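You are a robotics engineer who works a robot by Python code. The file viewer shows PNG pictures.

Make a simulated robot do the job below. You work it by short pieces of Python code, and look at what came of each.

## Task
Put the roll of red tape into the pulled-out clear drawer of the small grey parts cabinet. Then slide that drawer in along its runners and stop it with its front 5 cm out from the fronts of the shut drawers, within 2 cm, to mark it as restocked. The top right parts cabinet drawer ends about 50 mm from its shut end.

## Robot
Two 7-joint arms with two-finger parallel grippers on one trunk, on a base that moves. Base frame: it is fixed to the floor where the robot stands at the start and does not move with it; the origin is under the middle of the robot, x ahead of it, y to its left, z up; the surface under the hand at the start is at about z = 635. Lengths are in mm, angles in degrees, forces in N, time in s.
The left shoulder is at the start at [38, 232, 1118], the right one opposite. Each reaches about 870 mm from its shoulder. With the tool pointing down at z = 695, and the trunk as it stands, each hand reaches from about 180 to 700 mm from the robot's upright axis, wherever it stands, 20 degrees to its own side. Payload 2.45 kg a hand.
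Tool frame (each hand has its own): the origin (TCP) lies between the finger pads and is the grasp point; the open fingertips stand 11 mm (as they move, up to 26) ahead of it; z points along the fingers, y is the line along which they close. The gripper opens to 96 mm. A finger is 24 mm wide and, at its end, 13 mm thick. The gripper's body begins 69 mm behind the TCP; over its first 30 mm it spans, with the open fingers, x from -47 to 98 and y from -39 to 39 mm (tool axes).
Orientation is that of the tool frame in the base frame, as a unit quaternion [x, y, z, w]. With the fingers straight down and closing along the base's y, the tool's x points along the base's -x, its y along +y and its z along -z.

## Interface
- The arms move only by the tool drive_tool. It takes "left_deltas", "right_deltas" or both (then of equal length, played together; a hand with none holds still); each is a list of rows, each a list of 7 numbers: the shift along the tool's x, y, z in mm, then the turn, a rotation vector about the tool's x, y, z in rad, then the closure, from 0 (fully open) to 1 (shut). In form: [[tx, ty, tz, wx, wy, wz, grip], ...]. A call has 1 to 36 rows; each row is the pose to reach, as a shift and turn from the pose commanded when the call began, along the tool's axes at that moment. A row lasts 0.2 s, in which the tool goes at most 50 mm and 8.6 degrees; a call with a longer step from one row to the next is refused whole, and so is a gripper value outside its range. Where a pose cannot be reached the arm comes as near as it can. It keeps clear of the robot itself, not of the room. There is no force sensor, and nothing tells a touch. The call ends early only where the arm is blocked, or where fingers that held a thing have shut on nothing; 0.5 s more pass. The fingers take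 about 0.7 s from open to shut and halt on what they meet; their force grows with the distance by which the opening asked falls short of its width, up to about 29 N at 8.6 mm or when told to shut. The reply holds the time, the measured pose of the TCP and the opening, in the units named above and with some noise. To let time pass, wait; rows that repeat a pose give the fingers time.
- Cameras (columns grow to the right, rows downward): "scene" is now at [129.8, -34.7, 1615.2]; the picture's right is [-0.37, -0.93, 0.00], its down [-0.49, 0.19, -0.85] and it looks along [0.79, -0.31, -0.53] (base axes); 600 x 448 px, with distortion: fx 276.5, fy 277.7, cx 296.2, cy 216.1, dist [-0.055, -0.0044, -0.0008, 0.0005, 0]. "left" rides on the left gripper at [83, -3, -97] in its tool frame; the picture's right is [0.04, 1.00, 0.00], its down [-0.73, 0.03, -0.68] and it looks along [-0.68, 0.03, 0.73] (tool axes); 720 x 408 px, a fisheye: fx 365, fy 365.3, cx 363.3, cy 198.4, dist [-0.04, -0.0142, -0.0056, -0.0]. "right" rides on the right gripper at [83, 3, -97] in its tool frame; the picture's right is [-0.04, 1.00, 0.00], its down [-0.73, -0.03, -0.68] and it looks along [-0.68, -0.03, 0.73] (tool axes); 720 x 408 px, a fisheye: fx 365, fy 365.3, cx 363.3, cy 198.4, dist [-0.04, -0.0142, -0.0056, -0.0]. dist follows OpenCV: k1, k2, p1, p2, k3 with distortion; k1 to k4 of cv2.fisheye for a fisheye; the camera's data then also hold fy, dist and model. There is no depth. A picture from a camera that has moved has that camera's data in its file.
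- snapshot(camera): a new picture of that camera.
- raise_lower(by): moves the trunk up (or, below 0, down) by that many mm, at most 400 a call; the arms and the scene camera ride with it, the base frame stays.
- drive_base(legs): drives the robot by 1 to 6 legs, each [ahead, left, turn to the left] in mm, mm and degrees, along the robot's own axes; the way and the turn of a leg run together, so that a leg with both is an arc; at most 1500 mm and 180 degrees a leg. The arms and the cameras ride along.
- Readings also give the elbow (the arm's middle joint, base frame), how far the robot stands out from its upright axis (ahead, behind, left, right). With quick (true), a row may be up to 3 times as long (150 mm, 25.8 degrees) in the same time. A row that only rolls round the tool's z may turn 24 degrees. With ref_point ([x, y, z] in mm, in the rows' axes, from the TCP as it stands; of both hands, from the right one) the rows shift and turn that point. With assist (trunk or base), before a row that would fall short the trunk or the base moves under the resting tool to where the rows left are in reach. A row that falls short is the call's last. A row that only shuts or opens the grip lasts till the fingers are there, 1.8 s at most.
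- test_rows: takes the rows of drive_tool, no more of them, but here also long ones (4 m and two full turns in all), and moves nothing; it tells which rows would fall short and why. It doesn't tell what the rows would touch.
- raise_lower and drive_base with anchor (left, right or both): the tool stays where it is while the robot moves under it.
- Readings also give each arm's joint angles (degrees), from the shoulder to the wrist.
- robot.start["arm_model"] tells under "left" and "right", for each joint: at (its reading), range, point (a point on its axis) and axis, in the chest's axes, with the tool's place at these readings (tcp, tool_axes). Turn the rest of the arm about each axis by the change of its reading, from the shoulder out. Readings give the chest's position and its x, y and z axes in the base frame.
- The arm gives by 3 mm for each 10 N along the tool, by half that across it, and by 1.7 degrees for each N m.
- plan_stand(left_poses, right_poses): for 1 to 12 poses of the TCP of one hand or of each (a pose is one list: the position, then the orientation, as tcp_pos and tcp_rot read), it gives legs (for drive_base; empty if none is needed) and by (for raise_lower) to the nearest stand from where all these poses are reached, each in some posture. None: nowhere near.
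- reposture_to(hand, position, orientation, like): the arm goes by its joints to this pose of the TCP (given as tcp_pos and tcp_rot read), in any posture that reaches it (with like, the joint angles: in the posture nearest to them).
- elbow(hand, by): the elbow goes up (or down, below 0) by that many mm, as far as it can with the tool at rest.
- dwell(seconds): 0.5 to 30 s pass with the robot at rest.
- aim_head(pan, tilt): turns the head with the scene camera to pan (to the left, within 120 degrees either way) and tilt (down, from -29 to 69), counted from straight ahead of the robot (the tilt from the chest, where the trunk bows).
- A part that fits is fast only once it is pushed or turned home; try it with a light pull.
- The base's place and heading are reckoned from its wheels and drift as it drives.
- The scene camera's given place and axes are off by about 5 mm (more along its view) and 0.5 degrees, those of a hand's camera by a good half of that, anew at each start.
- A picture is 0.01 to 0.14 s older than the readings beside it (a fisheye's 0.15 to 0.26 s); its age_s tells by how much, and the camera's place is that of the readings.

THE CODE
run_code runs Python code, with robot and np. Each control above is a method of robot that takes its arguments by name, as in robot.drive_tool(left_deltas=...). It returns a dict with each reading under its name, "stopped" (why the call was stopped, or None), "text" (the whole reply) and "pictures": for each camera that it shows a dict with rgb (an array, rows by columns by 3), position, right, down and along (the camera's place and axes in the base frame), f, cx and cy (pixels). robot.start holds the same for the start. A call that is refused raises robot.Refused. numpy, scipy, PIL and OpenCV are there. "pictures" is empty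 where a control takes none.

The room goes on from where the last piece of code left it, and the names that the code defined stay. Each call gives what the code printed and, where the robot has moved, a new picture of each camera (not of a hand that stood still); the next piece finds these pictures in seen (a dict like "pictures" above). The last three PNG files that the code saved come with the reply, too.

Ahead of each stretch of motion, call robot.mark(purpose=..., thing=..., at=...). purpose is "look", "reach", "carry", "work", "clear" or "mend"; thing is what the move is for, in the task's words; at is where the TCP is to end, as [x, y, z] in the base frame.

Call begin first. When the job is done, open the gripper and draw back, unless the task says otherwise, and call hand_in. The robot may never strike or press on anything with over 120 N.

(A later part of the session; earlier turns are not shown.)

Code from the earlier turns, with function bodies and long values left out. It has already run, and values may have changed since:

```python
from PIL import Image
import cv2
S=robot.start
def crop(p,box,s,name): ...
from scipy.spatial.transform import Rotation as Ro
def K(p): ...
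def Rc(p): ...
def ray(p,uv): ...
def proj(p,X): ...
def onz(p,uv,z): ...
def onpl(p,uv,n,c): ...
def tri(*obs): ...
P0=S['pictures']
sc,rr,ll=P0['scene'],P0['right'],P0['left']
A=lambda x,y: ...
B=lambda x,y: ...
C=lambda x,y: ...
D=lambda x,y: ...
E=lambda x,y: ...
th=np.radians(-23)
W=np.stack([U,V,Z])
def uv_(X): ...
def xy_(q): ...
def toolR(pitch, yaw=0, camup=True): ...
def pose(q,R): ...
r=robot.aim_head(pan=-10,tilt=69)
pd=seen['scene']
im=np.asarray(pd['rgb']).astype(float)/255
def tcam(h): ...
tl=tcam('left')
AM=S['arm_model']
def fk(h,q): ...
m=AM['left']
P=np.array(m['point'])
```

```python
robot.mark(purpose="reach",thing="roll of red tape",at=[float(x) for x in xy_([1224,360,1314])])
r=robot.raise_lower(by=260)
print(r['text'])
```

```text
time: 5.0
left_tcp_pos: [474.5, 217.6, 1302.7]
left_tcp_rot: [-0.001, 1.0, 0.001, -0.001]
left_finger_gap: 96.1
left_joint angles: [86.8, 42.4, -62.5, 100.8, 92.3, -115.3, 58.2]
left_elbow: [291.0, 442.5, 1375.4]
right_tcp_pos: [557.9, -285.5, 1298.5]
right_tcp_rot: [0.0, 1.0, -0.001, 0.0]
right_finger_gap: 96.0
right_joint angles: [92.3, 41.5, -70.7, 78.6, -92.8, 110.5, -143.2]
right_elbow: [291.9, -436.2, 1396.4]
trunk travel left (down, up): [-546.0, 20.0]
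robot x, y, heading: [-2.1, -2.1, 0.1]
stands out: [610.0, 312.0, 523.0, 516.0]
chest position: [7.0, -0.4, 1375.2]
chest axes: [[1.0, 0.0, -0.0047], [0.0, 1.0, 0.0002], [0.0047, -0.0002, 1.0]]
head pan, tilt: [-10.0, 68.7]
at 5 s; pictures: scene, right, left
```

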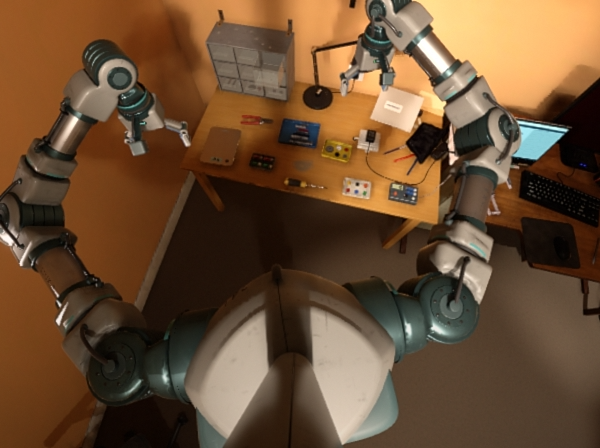

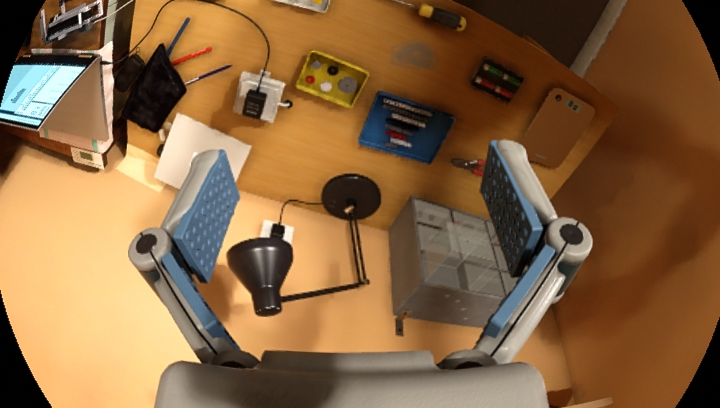

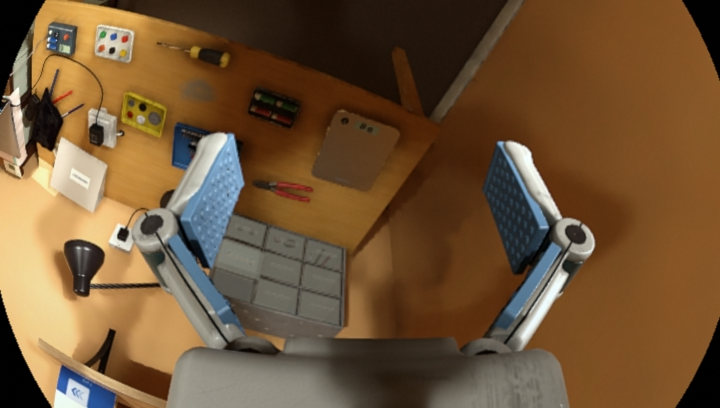

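```python
P1=dict(seen);R1=r
crop(P1['left'],(20,300,200,408),6,'a.png');crop(sc,(250,80,340,190),8,'b.png');crop(P1['right'],(380,185,530,340),7,'c.png')
X,e=tri((sc,(326,154)),(P1['left'],(38,342)));print('shelf corner',uv_(X),e)
X,e=tri((sc,(313,197)),(P1['left'],(82,295)),(P1['right'],(268,312)));print('lamp top',uv_(X),e)
print('hidden region at desk height',[onz(P1['scene'],q,635) for q in [(290,268),(250,280),(215,313),(195,350)]])
from scipy.optimize import least_squares
def ik(h,pos,R,q0,w=0.002):
    rg=np.array(AM[h]['range']);q0=np.clip(np.array(q0,float),rg[:,0]+.1,rg[:,1]-.1)
    def f(q):
        p,Rq,_=fk(h,q);return np.r_[p-pos,300*Ro.from_matrix(Rq@R.T).as_rotvec(),w*(q-q0)]
    s=least_squares(f,q0,bounds=(rg[:,0],rg[:,1]));return s.x,np.linalg.norm(s.fun[:6])
def trial(ub,vb,hd,way):
    Rb=Ro.from_euler('z',np.degrees(th)+hd,degrees=True).as_matrix();c=xy_([ub,vb,0])+Rb@np.array([9,1.7,1375.2])
    q=R1['left_joint angles'];p,R,pts=fk('left',q);p=Rb@p+c;R=Rb@R
    print('stand',ub,vb,hd,'tcp',uv_(p),'elbow',uv_(Rb@pts[3]+c),'sh',uv_(Rb@pts[1]+c))
    for t,Rt in way:
        t=xy_(t);rv=Ro.from_matrix(Rt@R.T).as_rotvec()
        for s in np.linspace(0,1,6)[1:]:
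            q,e=ik('left',Rb.T@(p+(t-p)*s-c),Rb.T@Ro.from_rotvec(rv*s).as_matrix()@R,q,0.05)
        p,R=t,Rt;pts=fk('left',q)[2]
        print('  ',uv_(t),q,round(e,1),'elb',uv_(Rb@pts[3]+c),'wr',uv_(Rb@pts[5]+c))
way=[([1000,330,1400],toolR(80,-10,False)),([1205,360,1400],toolR(78,0,False)),([1222,360,1314],toolR(78,0,False)),([1200,360,1360],toolR(78,0,False)),([960,370,1350],toolR(85,0,False)),([960,370,1000],toolR(85,0,False)),([1087,372,965],toolR(90,0,False)),([1087,372,862],toolR(90,0,False)),([990,372,880],toolR(60,0,False)),([1075,372,880],toolR(60,0,False))]
for st in [(410,280,-45),(430,300,-40),(410,350,-55)]: trial(*st,way)
```

```text
shelf corner [1073.3  -66.2 1285.2] [4.71479844212933, 4.714798442129]
lamp top [1161.   -29.8 1073. ] [1.5963122706250594, 0.9477156025888283, 1.7870341561023968]
hidden region at desk height [array([265. , -22.9, 635. ]), array([243.9, 152.9, 635. ]), array([135.1, 311.2, 635. ]), array([  7.6, 402.2, 635. ])]
stand 410 280 -45 tcp [ 898.6  100.7 1307.2] elbow [ 934.3  386.2 1376.1] sh [ 592.4  429.1 1376. ]
   [1000.  330. 1400.] [ 127.5   76.6  -93.6  106.1   98.8 -115.    64.5] 0.1 elb [ 885.4  598.3 1441.3] wr [ 964.6  336.2 1603.4]
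   [1205.  360. 1400.] [ 121.1   60.5  -99.1   53.6   83.9 -104.1   34.7] 0.0 elb [ 912.8  510.3 1473.5] wr [1162.   359.9 1602. ]
   [1222.  360. 1314.] [ 112.7   64.6 -100.5   57.9   85.4  -94.3   36.6] 0.0 elb [ 917.6  524.1 1438.8] wr [1179.   359.9 1516. ]
   [1200.  360. 1360.] [ 118.    65.1  -99.5   61.5   84.6 -100.7   38.8] 0.0 elb [ 912.3  531.5 1453. ] wr [1157.   359.9 1562. ]
   [ 960.  370. 1350.] [ 136.7   86.2 -105.7  117.   102.5 -115.    77.2] 0.2 elb [ 862.5  640.5 1408.2] wr [ 942.   369.9 1555.7]
   [ 960.  370. 1000.] [ 105.2   85.8 -138.   117.9   68.8  -60.3   83.4] 0.0 elb [ 868.6  634.8 1366.3] wr [ 942.   370.  1205.8]
   [1087.  372.  965.] [  94.5   70.1 -134.1   82.    98.6  -51.2   53.2] 0.0 elb [ 913.4  554.1 1366.4] wr [1086.9  371.9 1171.6]
   [1087.  372.  862.] [  75.6   59.5 -131.    66.6  108.7  -38.8   45.9] 0.0 elb [ 922.9  500.1 1309.2] wr [1087.   371.9 1068.6]
   [990. 372. 880.] [  69.4   70.5 -128.2  108.3   17.7  -53.8  127.8] 0.0 elb [ 901.7  566.  1310.7] wr [ 886.7  372.  1058.9]
   [1075.  372.  880.] [  73.2   68.1 -128.4   93.3   28.2  -42.   116.9] 0.0 elb [ 909.3  549.9 1315.2] wr [ 971.7  372.  1058.9]
stand 430 300 -40 tcp [ 932.4  164.  1307.2] elbow [ 943.   451.5 1376.1] sh [ 598.7  464.4 1376. ]
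   [1000.  330. 1400.] [ 113.2   67.4  -79.3  105.3   98.5 -115.    68.8] 0.0 elb [ 905.4  605.6 1444.8] wr [ 964.6  336.2 1603.4]
   [1205.  360. 1400.] [ 112.1   53.1  -85.9   54.    79.8 -106.4   38. ] 0.0 elb [ 926.   524.2 1465.7] wr [1162.   359.9 1602. ]
   [1222.  360. 1314.] [103.4  56.9 -86.9  58.4  80.7 -97.2  39.9] 0.0 elb [ 931.1  538.9 1427.8] wr [1179.   359.9 1516. ]
   [1200.  360. 1360.] [ 108.1   57.4  -85.9   61.8   80.9 -103.1   42.1] 0.0 elb [ 926.7  545.2 1444.3] wr [1157.   359.9 1562. ]
   [ 960.  370. 1350.] [ 111.2   76.8  -81.4  116.7  103.4 -113.1   82.1] 0.0 elb [ 884.6  651.8 1419.6] wr [ 942.   370.  1555.8]
   [ 960.  370. 1000.] [  77.2   77.1 -107.1  117.6   67.3  -65.3   87. ] 0.0 elb [ 886.6  651.  1344.4] wr [ 942.   370.  1205.8]
   [1087.  372.  965.] [  74.7   65.7 -104.5   82.3   87.2  -61.3   58.2] 0.0 elb [ 915.   591.3 1325. ] wr [1087.   372.  1171.6]
   [1087.  372.  862.] [  63.3   55.9 -105.5   66.9   90.3  -49.9   53. ] 0.0 elb [ 916.7  547.2 1272.4] wr [1087.   372.  1068.6]
   [990. 372. 880.] [  54.2   65.5 -106.3  107.9   19.6  -60.6  117.5] 0.0 elb [ 893.2  609.1 1271. ] wr [ 886.7  372.  1058.9]
   [1075.  372.  880.] [  58.5   63.5 -105.4   93.1   29.3  -50.2  106.1] 0.0 elb [ 902.   593.8 1276.2] wr [ 971.7  372.  1058.9]
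stand 410 350 -55 tcp [ 860.    88.6 1307.2] elbow [ 944.8  363.6 1376.1] sh [ 615.5  465.1 1376. ]
   [1000.  330. 1400.] [ 149.2   79.5 -115.8  108.4  100.4 -115.    71.9] 0.1 elb [ 920.5  609.3 1446.2] wr [ 964.7  336.1 1603.3]
   [1205.  360. 1400.] [ 138.2   67.2 -120.8   60.6   89.2 -102.6   42.4] 0.0 elb [ 932.9  546.  1483.2] wr [1162.  360. 1602.]
   [1222.  360. 1314.] [ 131.2   71.9 -123.1   64.8   89.5  -92.6   44. ] 0.0 elb [ 938.9  558.1 1450.3] wr [1179.   359.9 1516. ]
   [1200.  360. 1360.] [ 136.8   71.7 -121.6   67.7   88.4  -99.5   46.1] 0.0 elb [ 934.2  563.9 1461.9] wr [1157.   359.9 1562. ]
   [ 960.  370. 1350.] [ 170.    86.9 -139.2  118.7  103.5 -115.    87. ] 15.3 elb [ 912.2  637.1 1409.8] wr [ 944.2  355.1 1553.7]
   [ 960.  370. 1000.] [ 115.    91.7 -147.   120.7   66.2  -63.5   91.1] 0.0 elb [ 906.5  648.5 1355.6] wr [ 942.   370.  1205.8]
   [1087.  372.  965.] [ 103.5   76.1 -144.6   86.6   97.2  -49.2   61.2] 0.0 elb [ 943.8  569.8 1375.6] wr [1086.9  372.  1171.6]
   [1087.  372.  862.] [  80.4   64.  -140.2   71.8  110.8  -33.8   53.6] 0.0 elb [ 954.1  504.3 1325.7] wr [1087.   372.  1068.6]
   [990. 372. 880.] [  74.4   70.5 -136.3  110.3   19.4  -57.1  138.6] 0.0 elb [ 945.8  545.3 1319.1] wr [ 886.7  372.  1058.9]
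   [1075.  372.  880.] [  78.    70.4 -136.7   96.3   27.9  -44.7  127.7] 0.0 elb [ 947.8  541.8 1326.9] wr [ 971.7  372.  1058.9]
at 5 s; pictures: a.png, b.png, c.png
```

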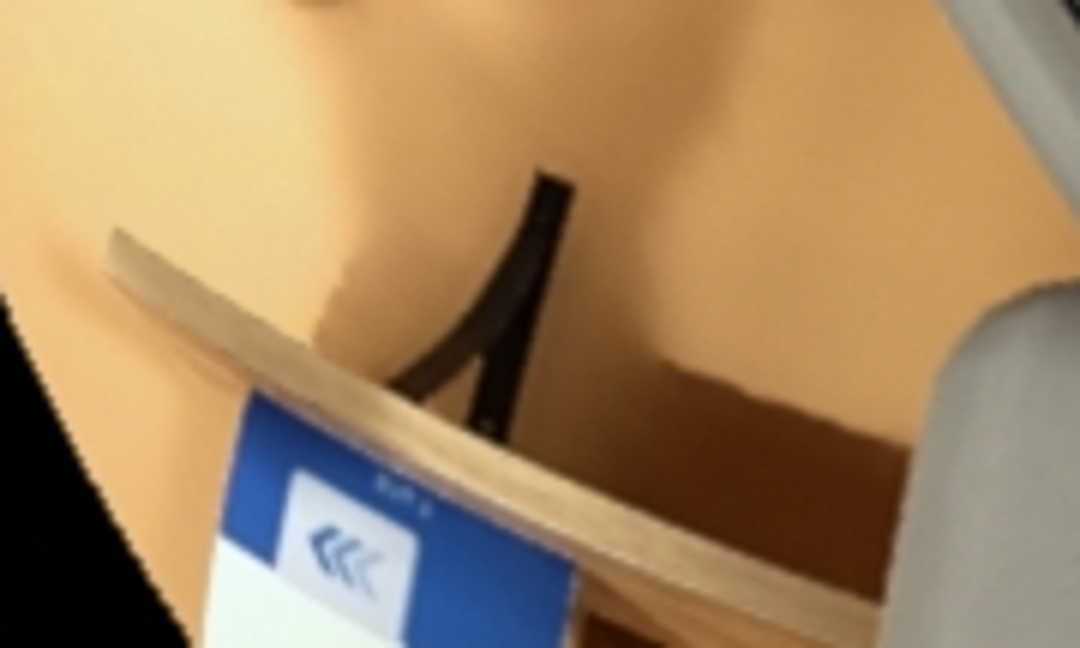

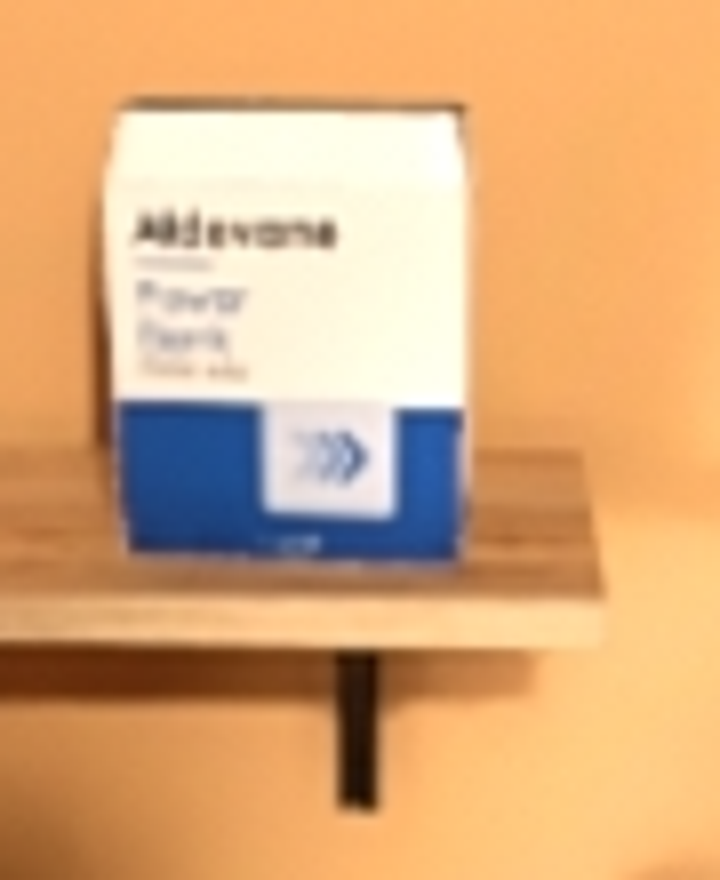

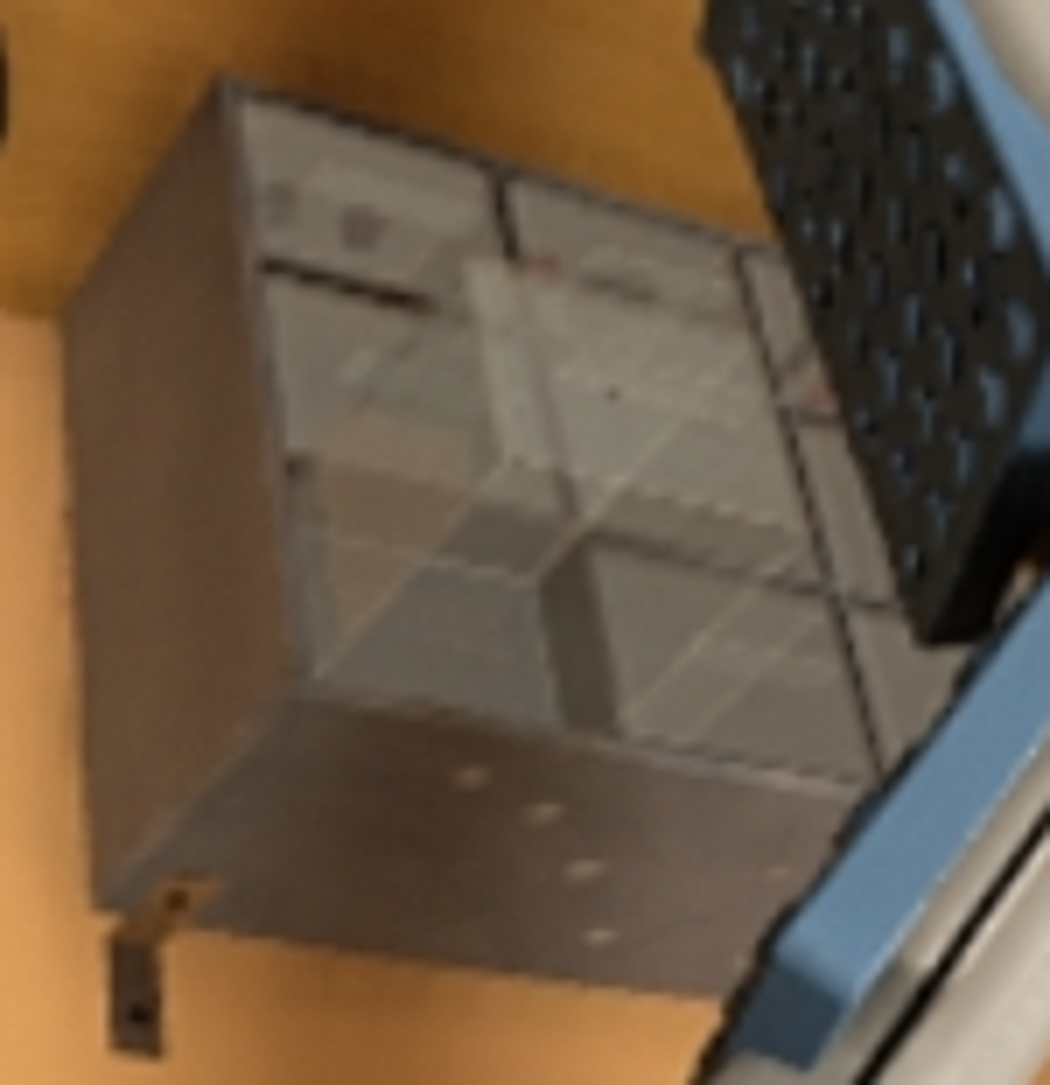

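```python
tgt=xy_([410,280,0])[:2]-np.array([-2.1,-2.1]);t=np.radians(-65)
Vm=np.array([[np.sin(t)/t,-(1-np.cos(t))/t],[(1-np.cos(t))/t,np.sin(t)/t]])
al=np.linalg.solve(Vm,tgt);print(tgt,al)
r=robot.drive_base(legs=[[float(al[0]),float(al[1]),-65]])
print(r['text'],r['stopped'])
b=r['robot x, y, heading'];print(uv_([b[0],b[1],0]))
r=robot.aim_head(pan=48,tilt=46)
print(r['head pan, tilt'])
```

```text
[488.9  99.6] [378.8 366. ]
time: 8.9
left_tcp_pos: [864.7, -255.2, 1303.1]
left_tcp_rot: [0.552, 0.834, 0.0, 0.001]
left_finger_gap: 96.1
left_joint angles: [86.8, 42.5, -62.4, 100.9, 92.4, -115.3, 58.3]
left_elbow: [1005.6, 0.8, 1379.9]
right_tcp_pos: [437.3, -526.2, 1298.8]
right_tcp_rot: [0.553, 0.833, -0.002, 0.0]
right_finger_gap: 96.0
right_joint angles: [92.3, 41.5, -70.7, 78.6, -92.8, 110.6, -143.1]
right_elbow: [192.2, -344.4, 1399.2]
trunk travel left (down, up): [-543.0, 23.0]
robot x, y, heading: [479.3, 97.4, -66.7]
stands out: [610.0, 313.0, 523.0, 516.0]
chest position: [484.7, 92.1, 1375.4]
chest axes: [[0.3889, -0.9213, -0.0046], [0.9213, 0.3889, 0.0002], [0.0016, -0.0043, 1.0]]
head pan, tilt: [-10.0, 68.7]
cut short: leg 1 None
[403.1 276.9   0. ]
[47.9, 46.0]
at 11 s; pictures: scene, right, left
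```

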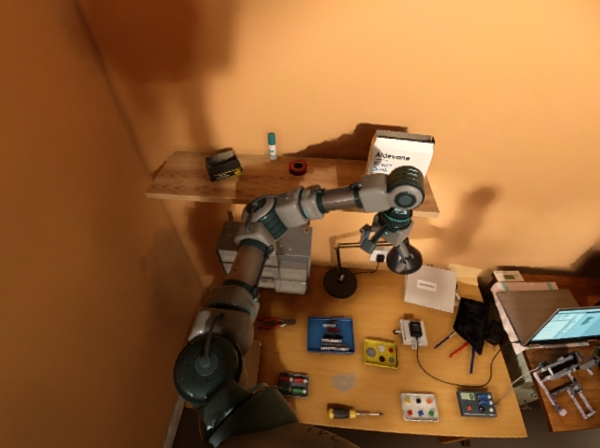

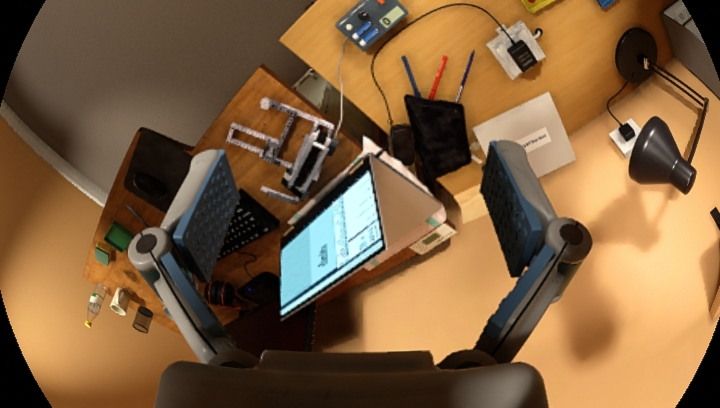

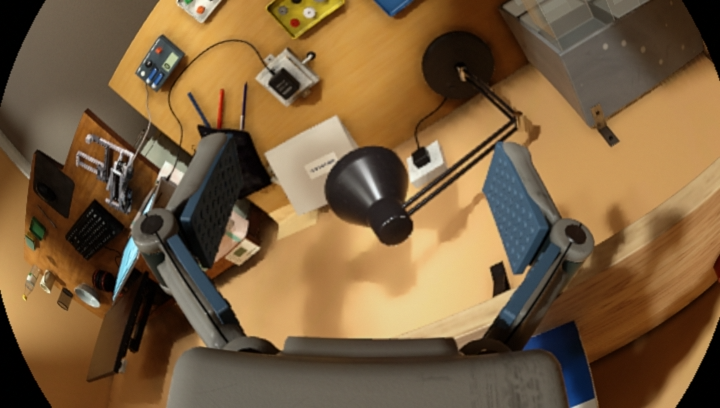

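```python
P2=dict(seen);R2=r;s2=P2['scene'];print(r['text'])
print(uv_(s2['position']))
crop(s2,(240,120,340,200),10,'a.png');crop(s2,(240,280,540,448),4,'b.png');crop(P2['left'],(480,0,720,170),5,'c.png')
for nm,q0,q2,z in [('sd tip',A(823,406),(382.5,414.5),640),('stain',A(676,303),(343,382),635),('plier',A(512,116),(295,321),638),('cab BR',D(795,672),(304,294),635),('lamp',(275.5,266),(339.5,282),650)]:
    print(nm,uv_(onz(sc,q0,z)),uv_(onz(s2,q2,z)))
print('edge',[uv_(onz(s2,q,635)) for q in [(345,430),(440,434),(527,437)]])
print('shelf front',[uv_(onz(s2,q,1289)) for q in [(146,192),(230,198),(439,212)]])
print('shelf back',[uv_(onz(s2,q,1289)) for q in [(175,151),(250,154),(350,159)]])
print('tape',uv_(onz(s2,(297.5,165),1308)))
```

```text
time: 10.6
left_tcp_pos: [864.6, -255.4, 1303.1]
left_tcp_rot: [0.553, 0.833, 0.0, 0.001]
left_finger_gap: 96.1
left_joint angles: [86.8, 42.5, -62.4, 100.9, 92.4, -115.3, 58.3]
left_elbow: [1005.6, 0.8, 1379.9]
right_tcp_pos: [437.0, -526.4, 1298.8]
right_tcp_rot: [0.553, 0.833, -0.002, 0.0]
right_finger_gap: 96.0
right_joint angles: [92.3, 41.5, -70.7, 78.6, -92.8, 110.6, -143.2]
right_elbow: [192.2, -344.4, 1399.2]
trunk travel left (down, up): [-543.0, 23.0]
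robot x, y, heading: [479.1, 97.4, -66.7]
stands out: [610.0, 313.0, 523.0, 516.0]
chest position: [484.6, 92.1, 1375.4]
chest axes: [[0.3888, -0.9213, -0.0046], [0.9213, 0.3888, 0.0001], [0.0017, -0.0043, 1.0]]
head pan, tilt: [47.9, 46.0]
[ 480.   291.5 1850.4]
sd tip [664.9  -2.2 640. ] [652.5 -11.  640. ]
stain [765.8 139.7 635. ] [757.  129.9 635. ]
plier [990.8 351.2 638. ] [991.5 335.1 638. ]
cab BR [1144.  308.  635.] [1128.8  301.2  635. ]
lamp [1202.2  149.2  650. ] [1196.1  130.   650. ]
edge [array([598.2, 128.5, 635. ]), array([ 597., -214.,  635.]), array([ 582. , -543.3,  635. ])]
shelf front [array([1091.2,  806.8, 1289. ]), array([1079.7,  533.5, 1289. ]), array([1059.5,  -81.5, 1289. ])]
shelf back [array([1320.7,  800. , 1289. ]), array([1314.8,  516. , 1289. ]), array([1305.8,  158.8, 1289. ])]
tape [1232.   339.2 1308. ]
at 11 s; pictures: a.png, b.png, c.png
```

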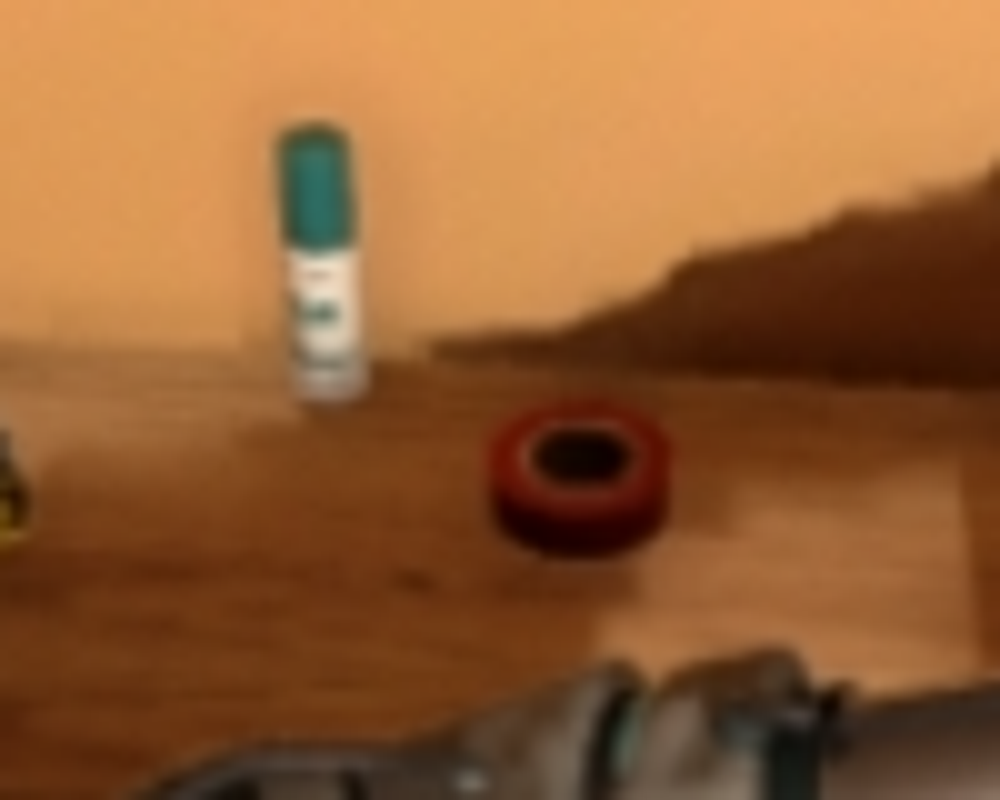

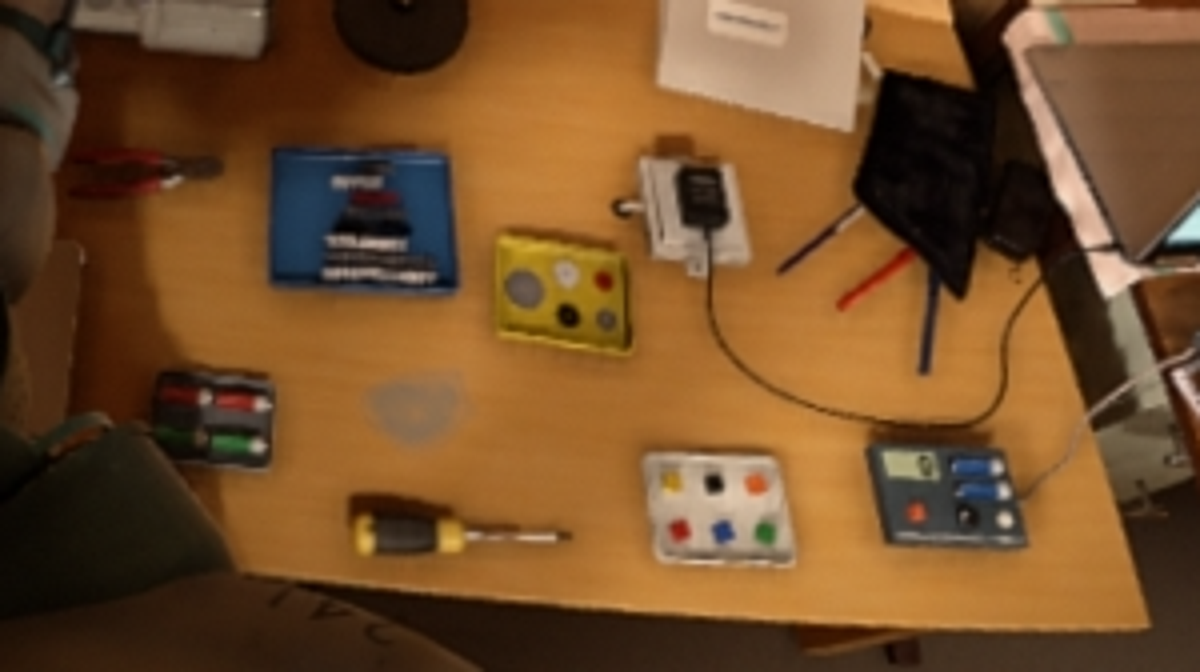

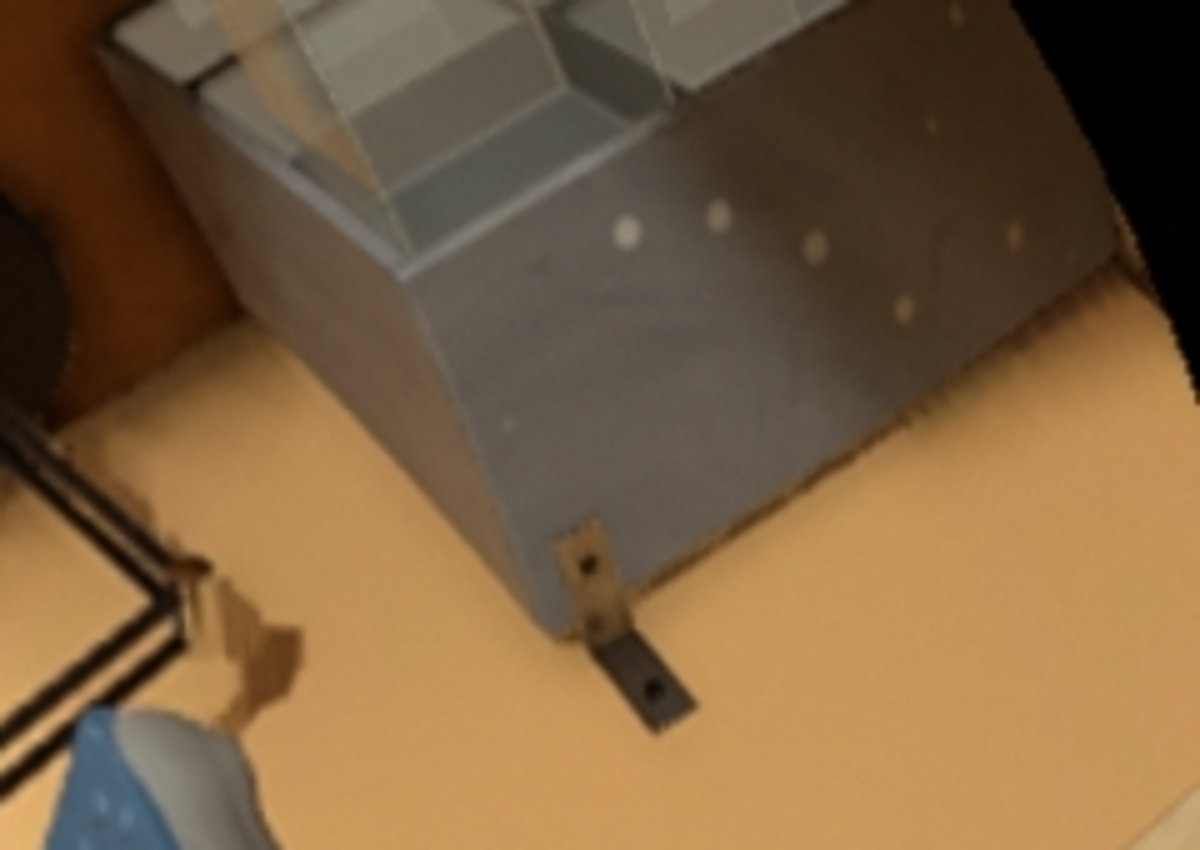

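```python
from scipy.interpolate import PchipInterpolator
last=r
def cur():
    return np.array(last['left_tcp_pos'],float),Ro.from_quat(last['left_tcp_rot']).as_matrix()
grip=0.
def mkrows(way,step=38,astep=6.5,nmin=3,end_slow=True):
    p0,R0=cur()
    pts=[np.r_[np.zeros(6),grip]]
    for q,R,g in way: pts.append(np.r_[xy_(q)-p0,Ro.from_matrix(R0.T@R).as_rotvec(),g])
    pts=np.array(pts);pts[:,:3]=pts[:,:3]@W.T
    cost=lambda d:np.maximum(np.linalg.norm(d[:,:3],axis=1)/step,np.degrees(np.linalg.norm(d[:,3:6],axis=1))/astep)+1e-6
    s=np.r_[0,np.cumsum(cost(np.diff(pts,axis=0)))]
    f=PchipInterpolator(s,pts);ss=np.linspace(0,s[-1],600);d=f(ss);L=np.r_[0,np.cumsum(cost(np.diff(d,axis=0)))]
    n=nmin
    while True:
        w=np.minimum(1,np.minimum((np.arange(n)+1)/2.5,(n-np.arange(n))/3.))
        if w.sum()>=L[-1]: break
        n+=1
    rows=f(np.interp(np.cumsum(w)/w.sum()*L[-1],L,ss))
    path=rows[:,:3]+uv_(p0)
    rows[:,:3]=rows[:,:3]@W@R0;rows[:,6]=np.clip(rows[:,6],0,1)
    return rows.tolist(),path
def go(way,test=True,**k):
    global last,grip
    rows,path=mkrows(way,**k)
    last=robot.drive_tool(left_deltas=rows);grip=rows[-1][6]
    rep();return last
def rep():
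    p,R=cur();z=W@R[:,2];y=W@R[:,1]
    print('t',last['time'],'tcp',uv_(p),'pitch %.1f yaw %.1f roll %.1f'%(np.degrees(np.arcsin(-z[2])),np.degrees(np.arctan2(-y[0],y[1])),np.degrees(np.arcsin(y[2]))),'gap',last['left_finger_gap'],'q',last['left_joint angles'],'elb',uv_(last['left_elbow']),'stopped',last['stopped'],'|',last['text'].split('\n')[-1])
way=[([1010,295,1385],toolR(76,-12,False),0),([1165,339,1392],toolR(74,-1.5,False),0)]
rows,path=mkrows(way);print(path)
t=robot.test_rows(left_deltas=rows);print(t['text'])
```

```text
[[ 898.1  115.7 1309.2]
 [ 904.6  141.5 1321.2]
 [ 915.4  173.  1335.8]
 [ 929.4  203.6 1349.8]
 [ 947.   232.8 1362.7]
 [ 968.4  260.  1373.9]
 [ 994.2  284.1 1382.3]
 [1024.9  303.2 1386.5]
 [1058.3  317.5 1389. ]
 [1093.1  328.1 1390.6]
 [1128.8  335.3 1391.7]
 [1152.9  338.2 1392. ]
 [1165.   339.  1392. ]]
every row is in reach
at 11 s; pictures: scene
```

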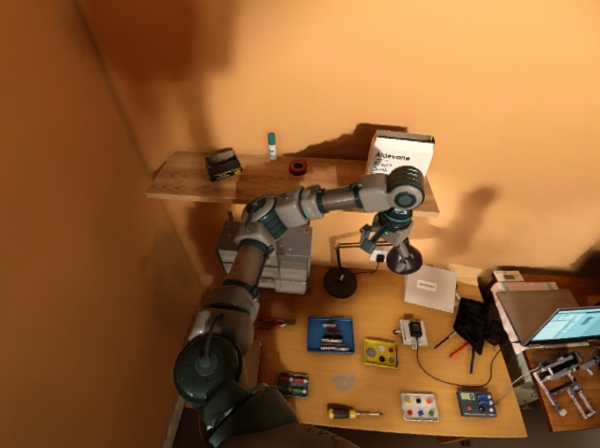

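```python
robot.mark(purpose="reach",thing="roll of red tape",at=[float(x) for x in xy_([1228,339,1314])])
go(way)
```

```text
t 14.2 tcp [1166.   341.1 1393.4] pitch 74.0 yaw -1.6 roll 0.2 gap 96.1 q [110.7, 65.5, -80.7, 71.1, 76.3, -108.3, 43.4] elb [ 901.3  535.2 1442.4] stopped None | head pan, tilt: [47.9, 46.0]
at 14 s; pictures: scene, left
```

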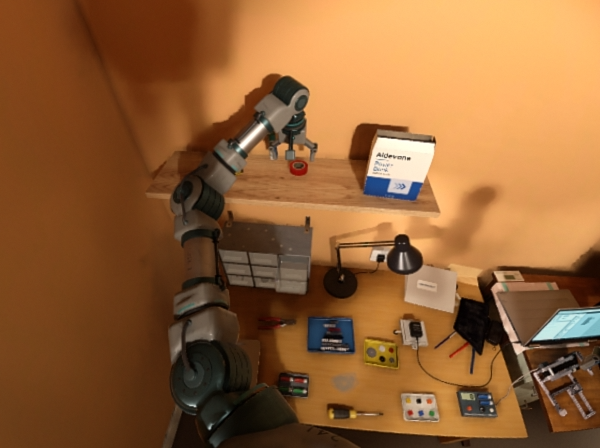

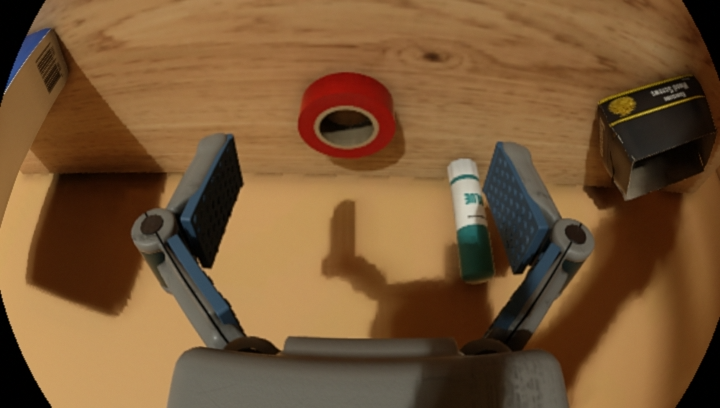

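```python
P3=dict(seen);s3=P3['scene'];l3=P3['left'];print(uv_(l3['position']))
crop(l3,(280,55,420,175),8,'a.png');crop(s3,(340,115,450,225),8,'b.png');crop(l3,(0,0,180,200),5,'c.png')
for nm,qs,ql in [('knot',(240+41-.5,120+57.5-.5),(432,57)),('box corner',(363.5,193.5),(53,28)),('tape',(297.7,165.3),(346.5,128)),('glue top',(271,133.5),(478,280))]:
    X,e=tri((s2,qs),(l3,ql));print(nm,uv_(X),e)
for zs in (1280,1285,1290,1295,1300):
    a=[uv_(onz(l3,q,zs+19)) for q in [(298,122),(396,122),(346.5,158),(346.5,128)]]
    print(zs,a,'dia',np.linalg.norm(a[0]-a[1]),'front bottom',uv_(onz(l3,(346,72),zs)),'wall',[uv_(onz(l3,q,zs)) for q in [(110,172),(350,175),(570,184)]])
    print('   scene',uv_(onz(s2,(297.7,165.3),zs+19)),np.linalg.norm(onz(s2,(288.2,166),zs+19)-onz(s2,(306.8,166.5),zs+19)))
```

```text
[1059.5  341.9 1463.8]
knot [1187.2  387.2 1289. ] [4.785497840366299, 4.7854978403661885]
box corner [1122.2  130.8 1292.6] [0.651063137803545, 0.651063137803759]
tape [1208.2  335.1 1325.9] [2.4099098984505893, 2.4099098984504415]
glue top [1304.2  430.2 1381.2] [2.6033610121249797, 2.6033610121247723]
1280 [array([1233.8,  299.4, 1299. ]), array([1233.2,  364. , 1299. ]), array([1272.8,  330.7, 1299. ]), array([1239.9,  331.5, 1299. ])] dia 64.56443176752036 front bottom [1206.8  331.1 1280. ] wall [array([1313.7,   74.4, 1280. ]), array([1321.7,  331.8, 1280. ]), array([1327.3,  554.7, 1280. ])]
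   scene [1242.8  339.2 1299. ] 62.27816863180594
1285 [array([1228.6,  300.7, 1304. ]), array([1227.9,  363.3, 1304. ]), array([1266.3,  331. , 1304. ]), array([1234.4,  331.8, 1304. ])] dia 62.60555944447669 front bottom [1202.8  331.4 1285. ] wall [array([1306.7,   81.7, 1285. ]), array([1314.6,  332.1, 1285. ]), array([1320.1,  548.9, 1285. ])]
   scene [1235.9  338.8 1304. ] 61.71344095106779
1290 [array([1223.3,  302. , 1309. ]), array([1222.7,  362.7, 1309. ]), array([1259.8,  331.4, 1309. ]), array([1229. ,  332.1, 1309. ])] dia 60.64668712143296 front bottom [1198.8  331.7 1290. ] wall [array([1299.8,   89. , 1290. ]), array([1307.4,  332.4, 1290. ]), array([1312.8,  543.1, 1290. ])]
   scene [1229.   338.4 1309. ] 61.14871327032972
1295 [array([1218. ,  303.3, 1314. ]), array([1217.4,  362. , 1314. ]), array([1253.4,  331.7, 1314. ]), array([1223.5,  332.4, 1314. ])] dia 58.68781479838928 front bottom [1194.8  332.  1295. ] wall [array([1292.9,   96.2, 1295. ]), array([1300.3,  332.6, 1295. ]), array([1305.5,  537.3, 1295. ])]
   scene [1222.1  337.9 1314. ] 60.58398558959129
1300 [array([1212.7,  304.6, 1319. ]), array([1212.1,  361.3, 1319. ]), array([1246.9,  332. , 1319. ]), array([1218. ,  332.7, 1319. ])] dia 56.72894247534555 front bottom [1190.8  332.3 1300. ] wall [array([1286. ,  103.5, 1300. ]), array([1293.2,  332.9, 1300. ]), array([1298.2,  531.5, 1300. ])]
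   scene [1215.2  337.5 1319. ] 60.01925790885317
at 14 s; pictures: a.png, b.png, c.png
```

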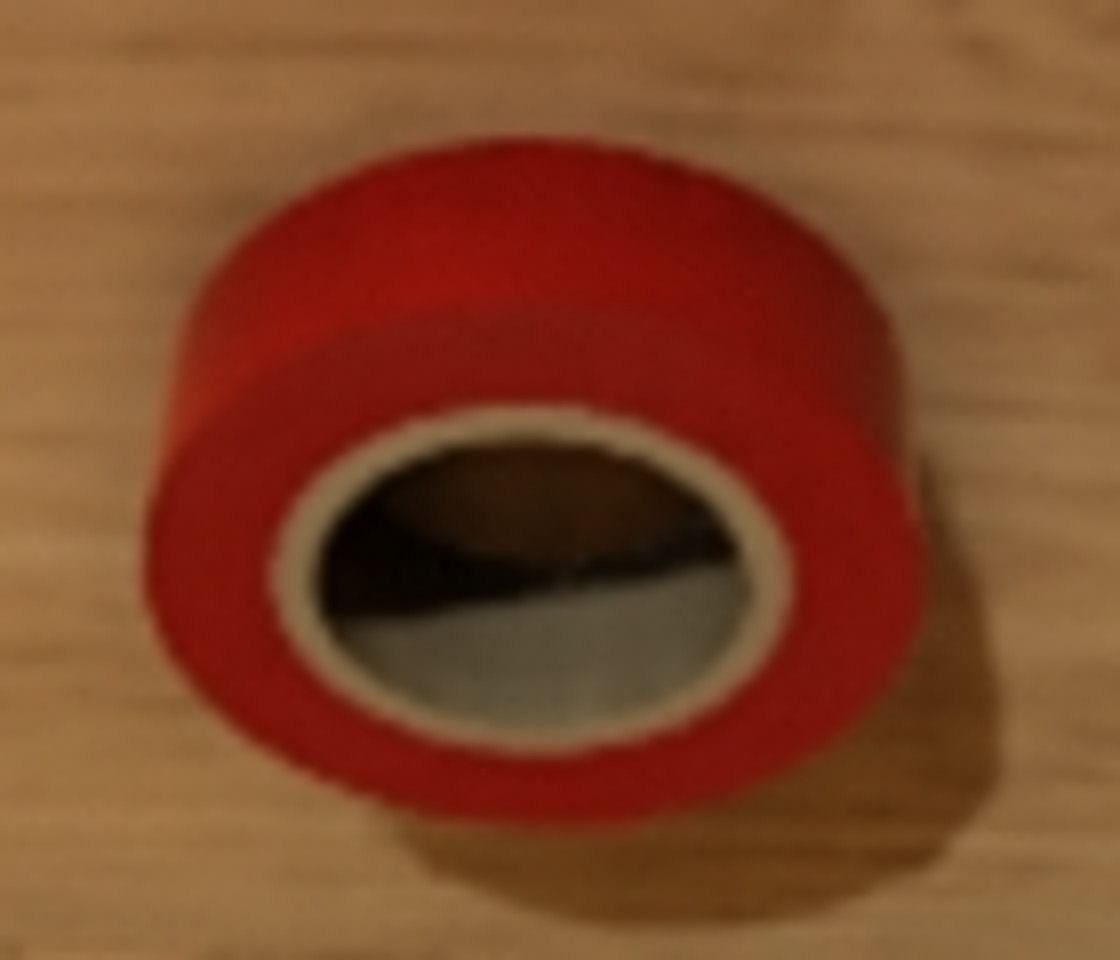

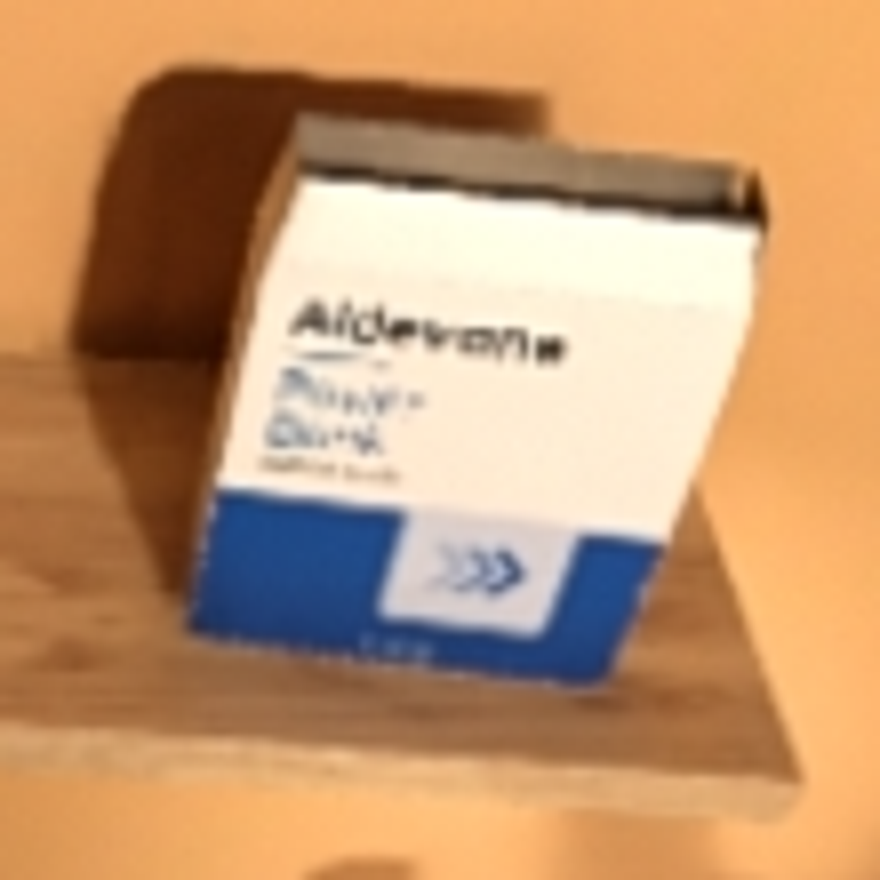

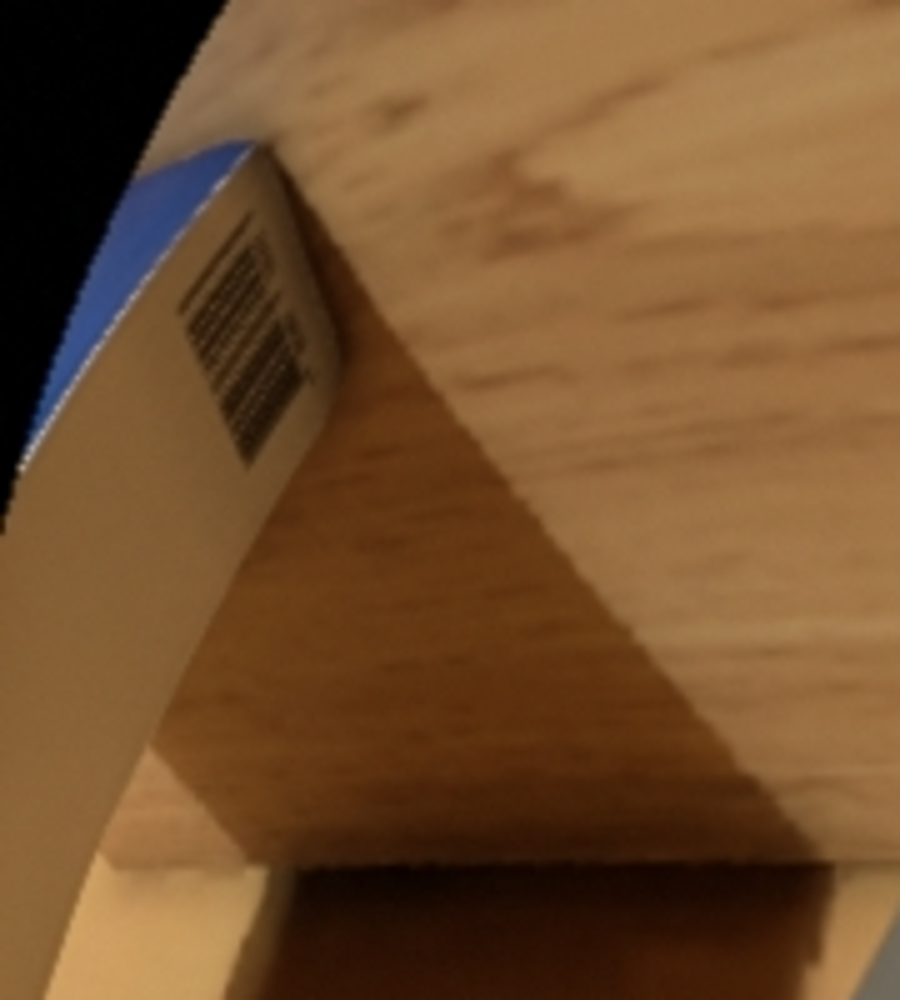

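```python
robot.mark(purpose="reach",thing="roll of red tape",at=[float(x) for x in xy_([1226.5,332,1318])])
way=[([1214,333,1358],toolR(79,-1.6,False),0.08),([1226.5,332,1318],toolR(80,-1.6,False),0.12)]
rows,path=mkrows(way,step=24);t=robot.test_rows(left_deltas=rows);print(t['text'],path)
if 'every row' in t['text']: go(way,step=24)
```

```text
every row is in reach [[1173.4  339.8 1390.6]
 [1187.4  337.2 1383.5]
 [1203.1  334.5 1371.7]
 [1215.1  332.9 1355.9]
 [1222.7  332.2 1337.5]
 [1225.7  332.  1324.6]
 [1226.5  332.  1318. ]]
t 16.8 tcp [1225.6  330.7 1317.5] pitch 80.3 yaw -1.5 roll -0.4 gap 83.2 q [102.3, 56.8, -80.7, 48.0, 76.5, -100.3, 31.6] elb [ 919.   482.3 1425.5] stopped None | head pan, tilt: [47.9, 46.0]
at 17 s; pictures: scene, left
```

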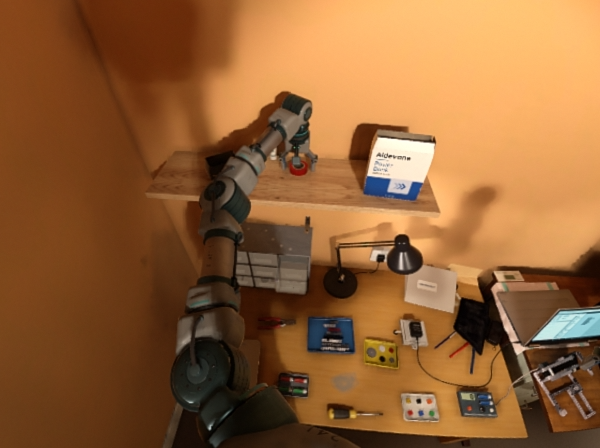

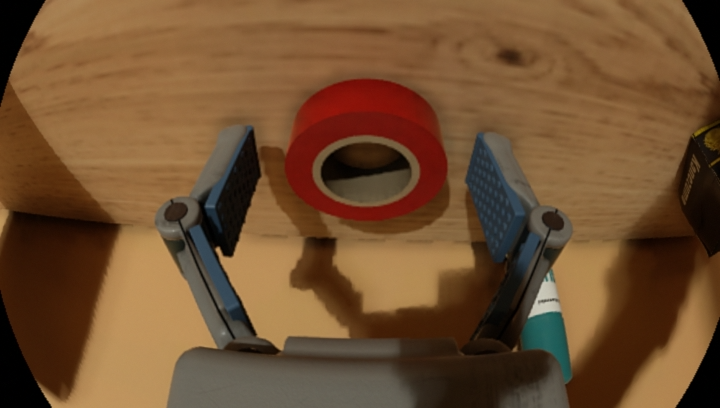

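```python
P4=dict(seen);l4=P4['left']
def redpts(p,box):
    im=np.asarray(p['rgb']).astype(float);m=((im[...,0]>3.2*im[...,1])&(im[...,0]>55)).astype(np.uint8)
    mm=np.zeros_like(m);mm[box[1]:box[3],box[0]:box[2]]=m[box[1]:box[3],box[0]:box[2]]
    mm=cv2.morphologyEx(mm,cv2.MORPH_OPEN,np.ones((3,3),np.uint8))
    cs,_=cv2.findContours(mm,cv2.RETR_CCOMP,cv2.CHAIN_APPROX_NONE);cs=sorted(cs,key=cv2.contourArea)[::-1]
    return cs[0][:,0],cs[1][:,0]
def circ(p,pts,z):
    X=np.array([uv_(onz(p,q,z)) for q in pts])[:,:2]
    s=np.linalg.lstsq(np.c_[2*X,np.ones(len(X))],(X**2).sum(1),rcond=None)[0];rad=np.sqrt(s[2]+s[0]**2+s[1]**2)
    return np.r_[s[:2],2*rad,np.std(np.linalg.norm(X-s[:2],axis=1))]
o3,i3=redpts(l3,(290,60,400,162));o4,i4=redpts(l4,(280,70,452,224))
for z in (1303,1306,1309,1312,1315): print(z,circ(l3,i3,z),circ(l4,i4,z),circ(l4,o4[o4[:,1]>160],z))
X,e=tri((l3,(432,57)),(l4,(510,57)));print('knot',uv_(X),e)
```

```text
1303 [1236.   331.3   44.3    0.3] [1237.4  332.3   44.1    0.2] [1236.8  332.3   64.3    0.3]
1306 [1232.7  331.5   43.5    0.3] [1234.   332.3   42.7    0.2] [1233.4  332.3   62.3    0.3]
1309 [1229.4  331.7   42.7    0.3] [1230.5  332.3   41.4    0.2] [1229.9  332.3   60.2    0.3]
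1312 [1226.1  331.9   41.9    0.3] [1227.1  332.2   40.     0.2] [1226.5  332.2   58.2    0.3]
1315 [1222.8  332.1   41.     0.3] [1223.7  332.2   38.6    0.2] [1223.1  332.2   56.2    0.3]
knot [1187.8  383.1 1287.1] [0.596434774212945, 0.5964347742130719]
at 17 s; pictures: none, as the robot has not moved
```

```python
def row(q,R,g):
    p0,R0=cur();return list(R0.T@(xy_(q)-p0))+list(Ro.from_matrix(R0.T@R).as_rotvec())+[g]
robot.mark(purpose="reach",thing="roll of red tape",at=[float(x) for x in xy_([1230,332,1316])])
Rg=cur()[1]
q=[1229.5,331.6,1315.5]
last=robot.drive_tool(left_deltas=[row(q,Rg,0.22),row(q,Rg,1.0)]);grip=1.0;rep()
```

```text
t 18.3 tcp [1228.7  332.3 1315.2] pitch 80.1 yaw -1.6 roll -0.4 gap 60.1 q [102.1, 56.4, -80.6, 46.6, 76.2, -99.9, 30.6] elb [ 920.1  478.  1425.4] stopped None | head pan, tilt: [47.9, 46.0]
at 18 s; pictures: scene, left
```

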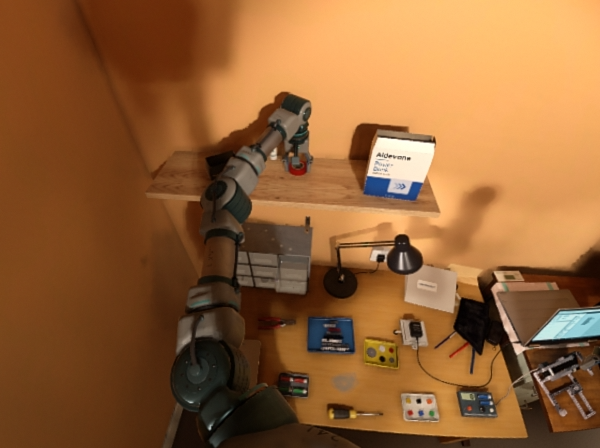

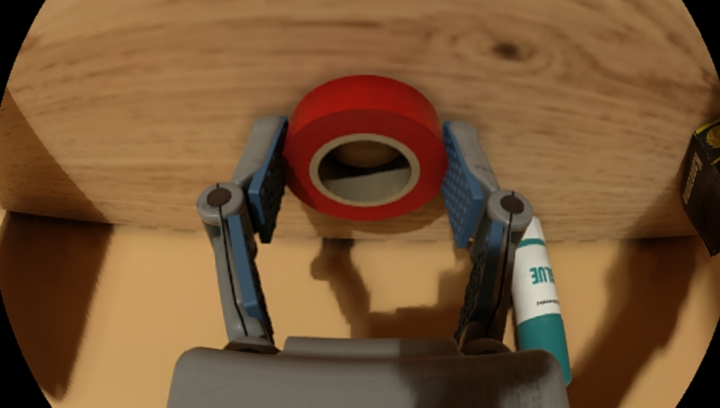

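```python
P5=dict(seen);Rgr=last
robot.mark(purpose="carry",thing="roll of red tape",at=[float(x) for x in xy_([1087,355,868])])
way=[([1218,333,1346],toolR(79,-1.6,False),1),([1150,337,1358],toolR(77,-1.6,False),1),([1030,345,1350],toolR(76,-1.6,False),1),([982,350,1300],toolR(78,-1.6,False),1),([975,352,1190],toolR(82,-1.6,False),1)]
rows,path=mkrows(way,step=36);t=robot.test_rows(left_deltas=rows);print(t['text'],path)
if 'every row' in t['text']: go(way,step=36)
```

```text
every row is in reach [[1226.5  332.5 1328.3]
 [1212.   333.4 1349. ]
 [1179.6  335.2 1356. ]
 [1146.4  337.2 1358. ]
 [1113.1  339.3 1357.3]
 [1079.9  341.4 1355.5]
 [1046.8  343.6 1352.4]
 [1015.2  346.3 1343.7]
 [ 991.5  348.8 1320.6]
 [ 980.6  350.4 1289.7]
 [ 977.3  351.3 1256.6]
 [ 975.5  351.8 1223.3]
 [ 975.1  352.  1201.1]
 [ 975.   352.  1190. ]]
t 22.1 tcp [ 978.1  353.5 1190.8] pitch 81.7 yaw -1.3 roll 0.4 gap 60.1 q [88.2, 90.0, -84.2, 122.7, 83.9, -91.5, 75.2] elb [ 839.6  657.6 1377.6] stopped None | head pan, tilt: [47.9, 46.0]
at 22 s; pictures: scene, left
```

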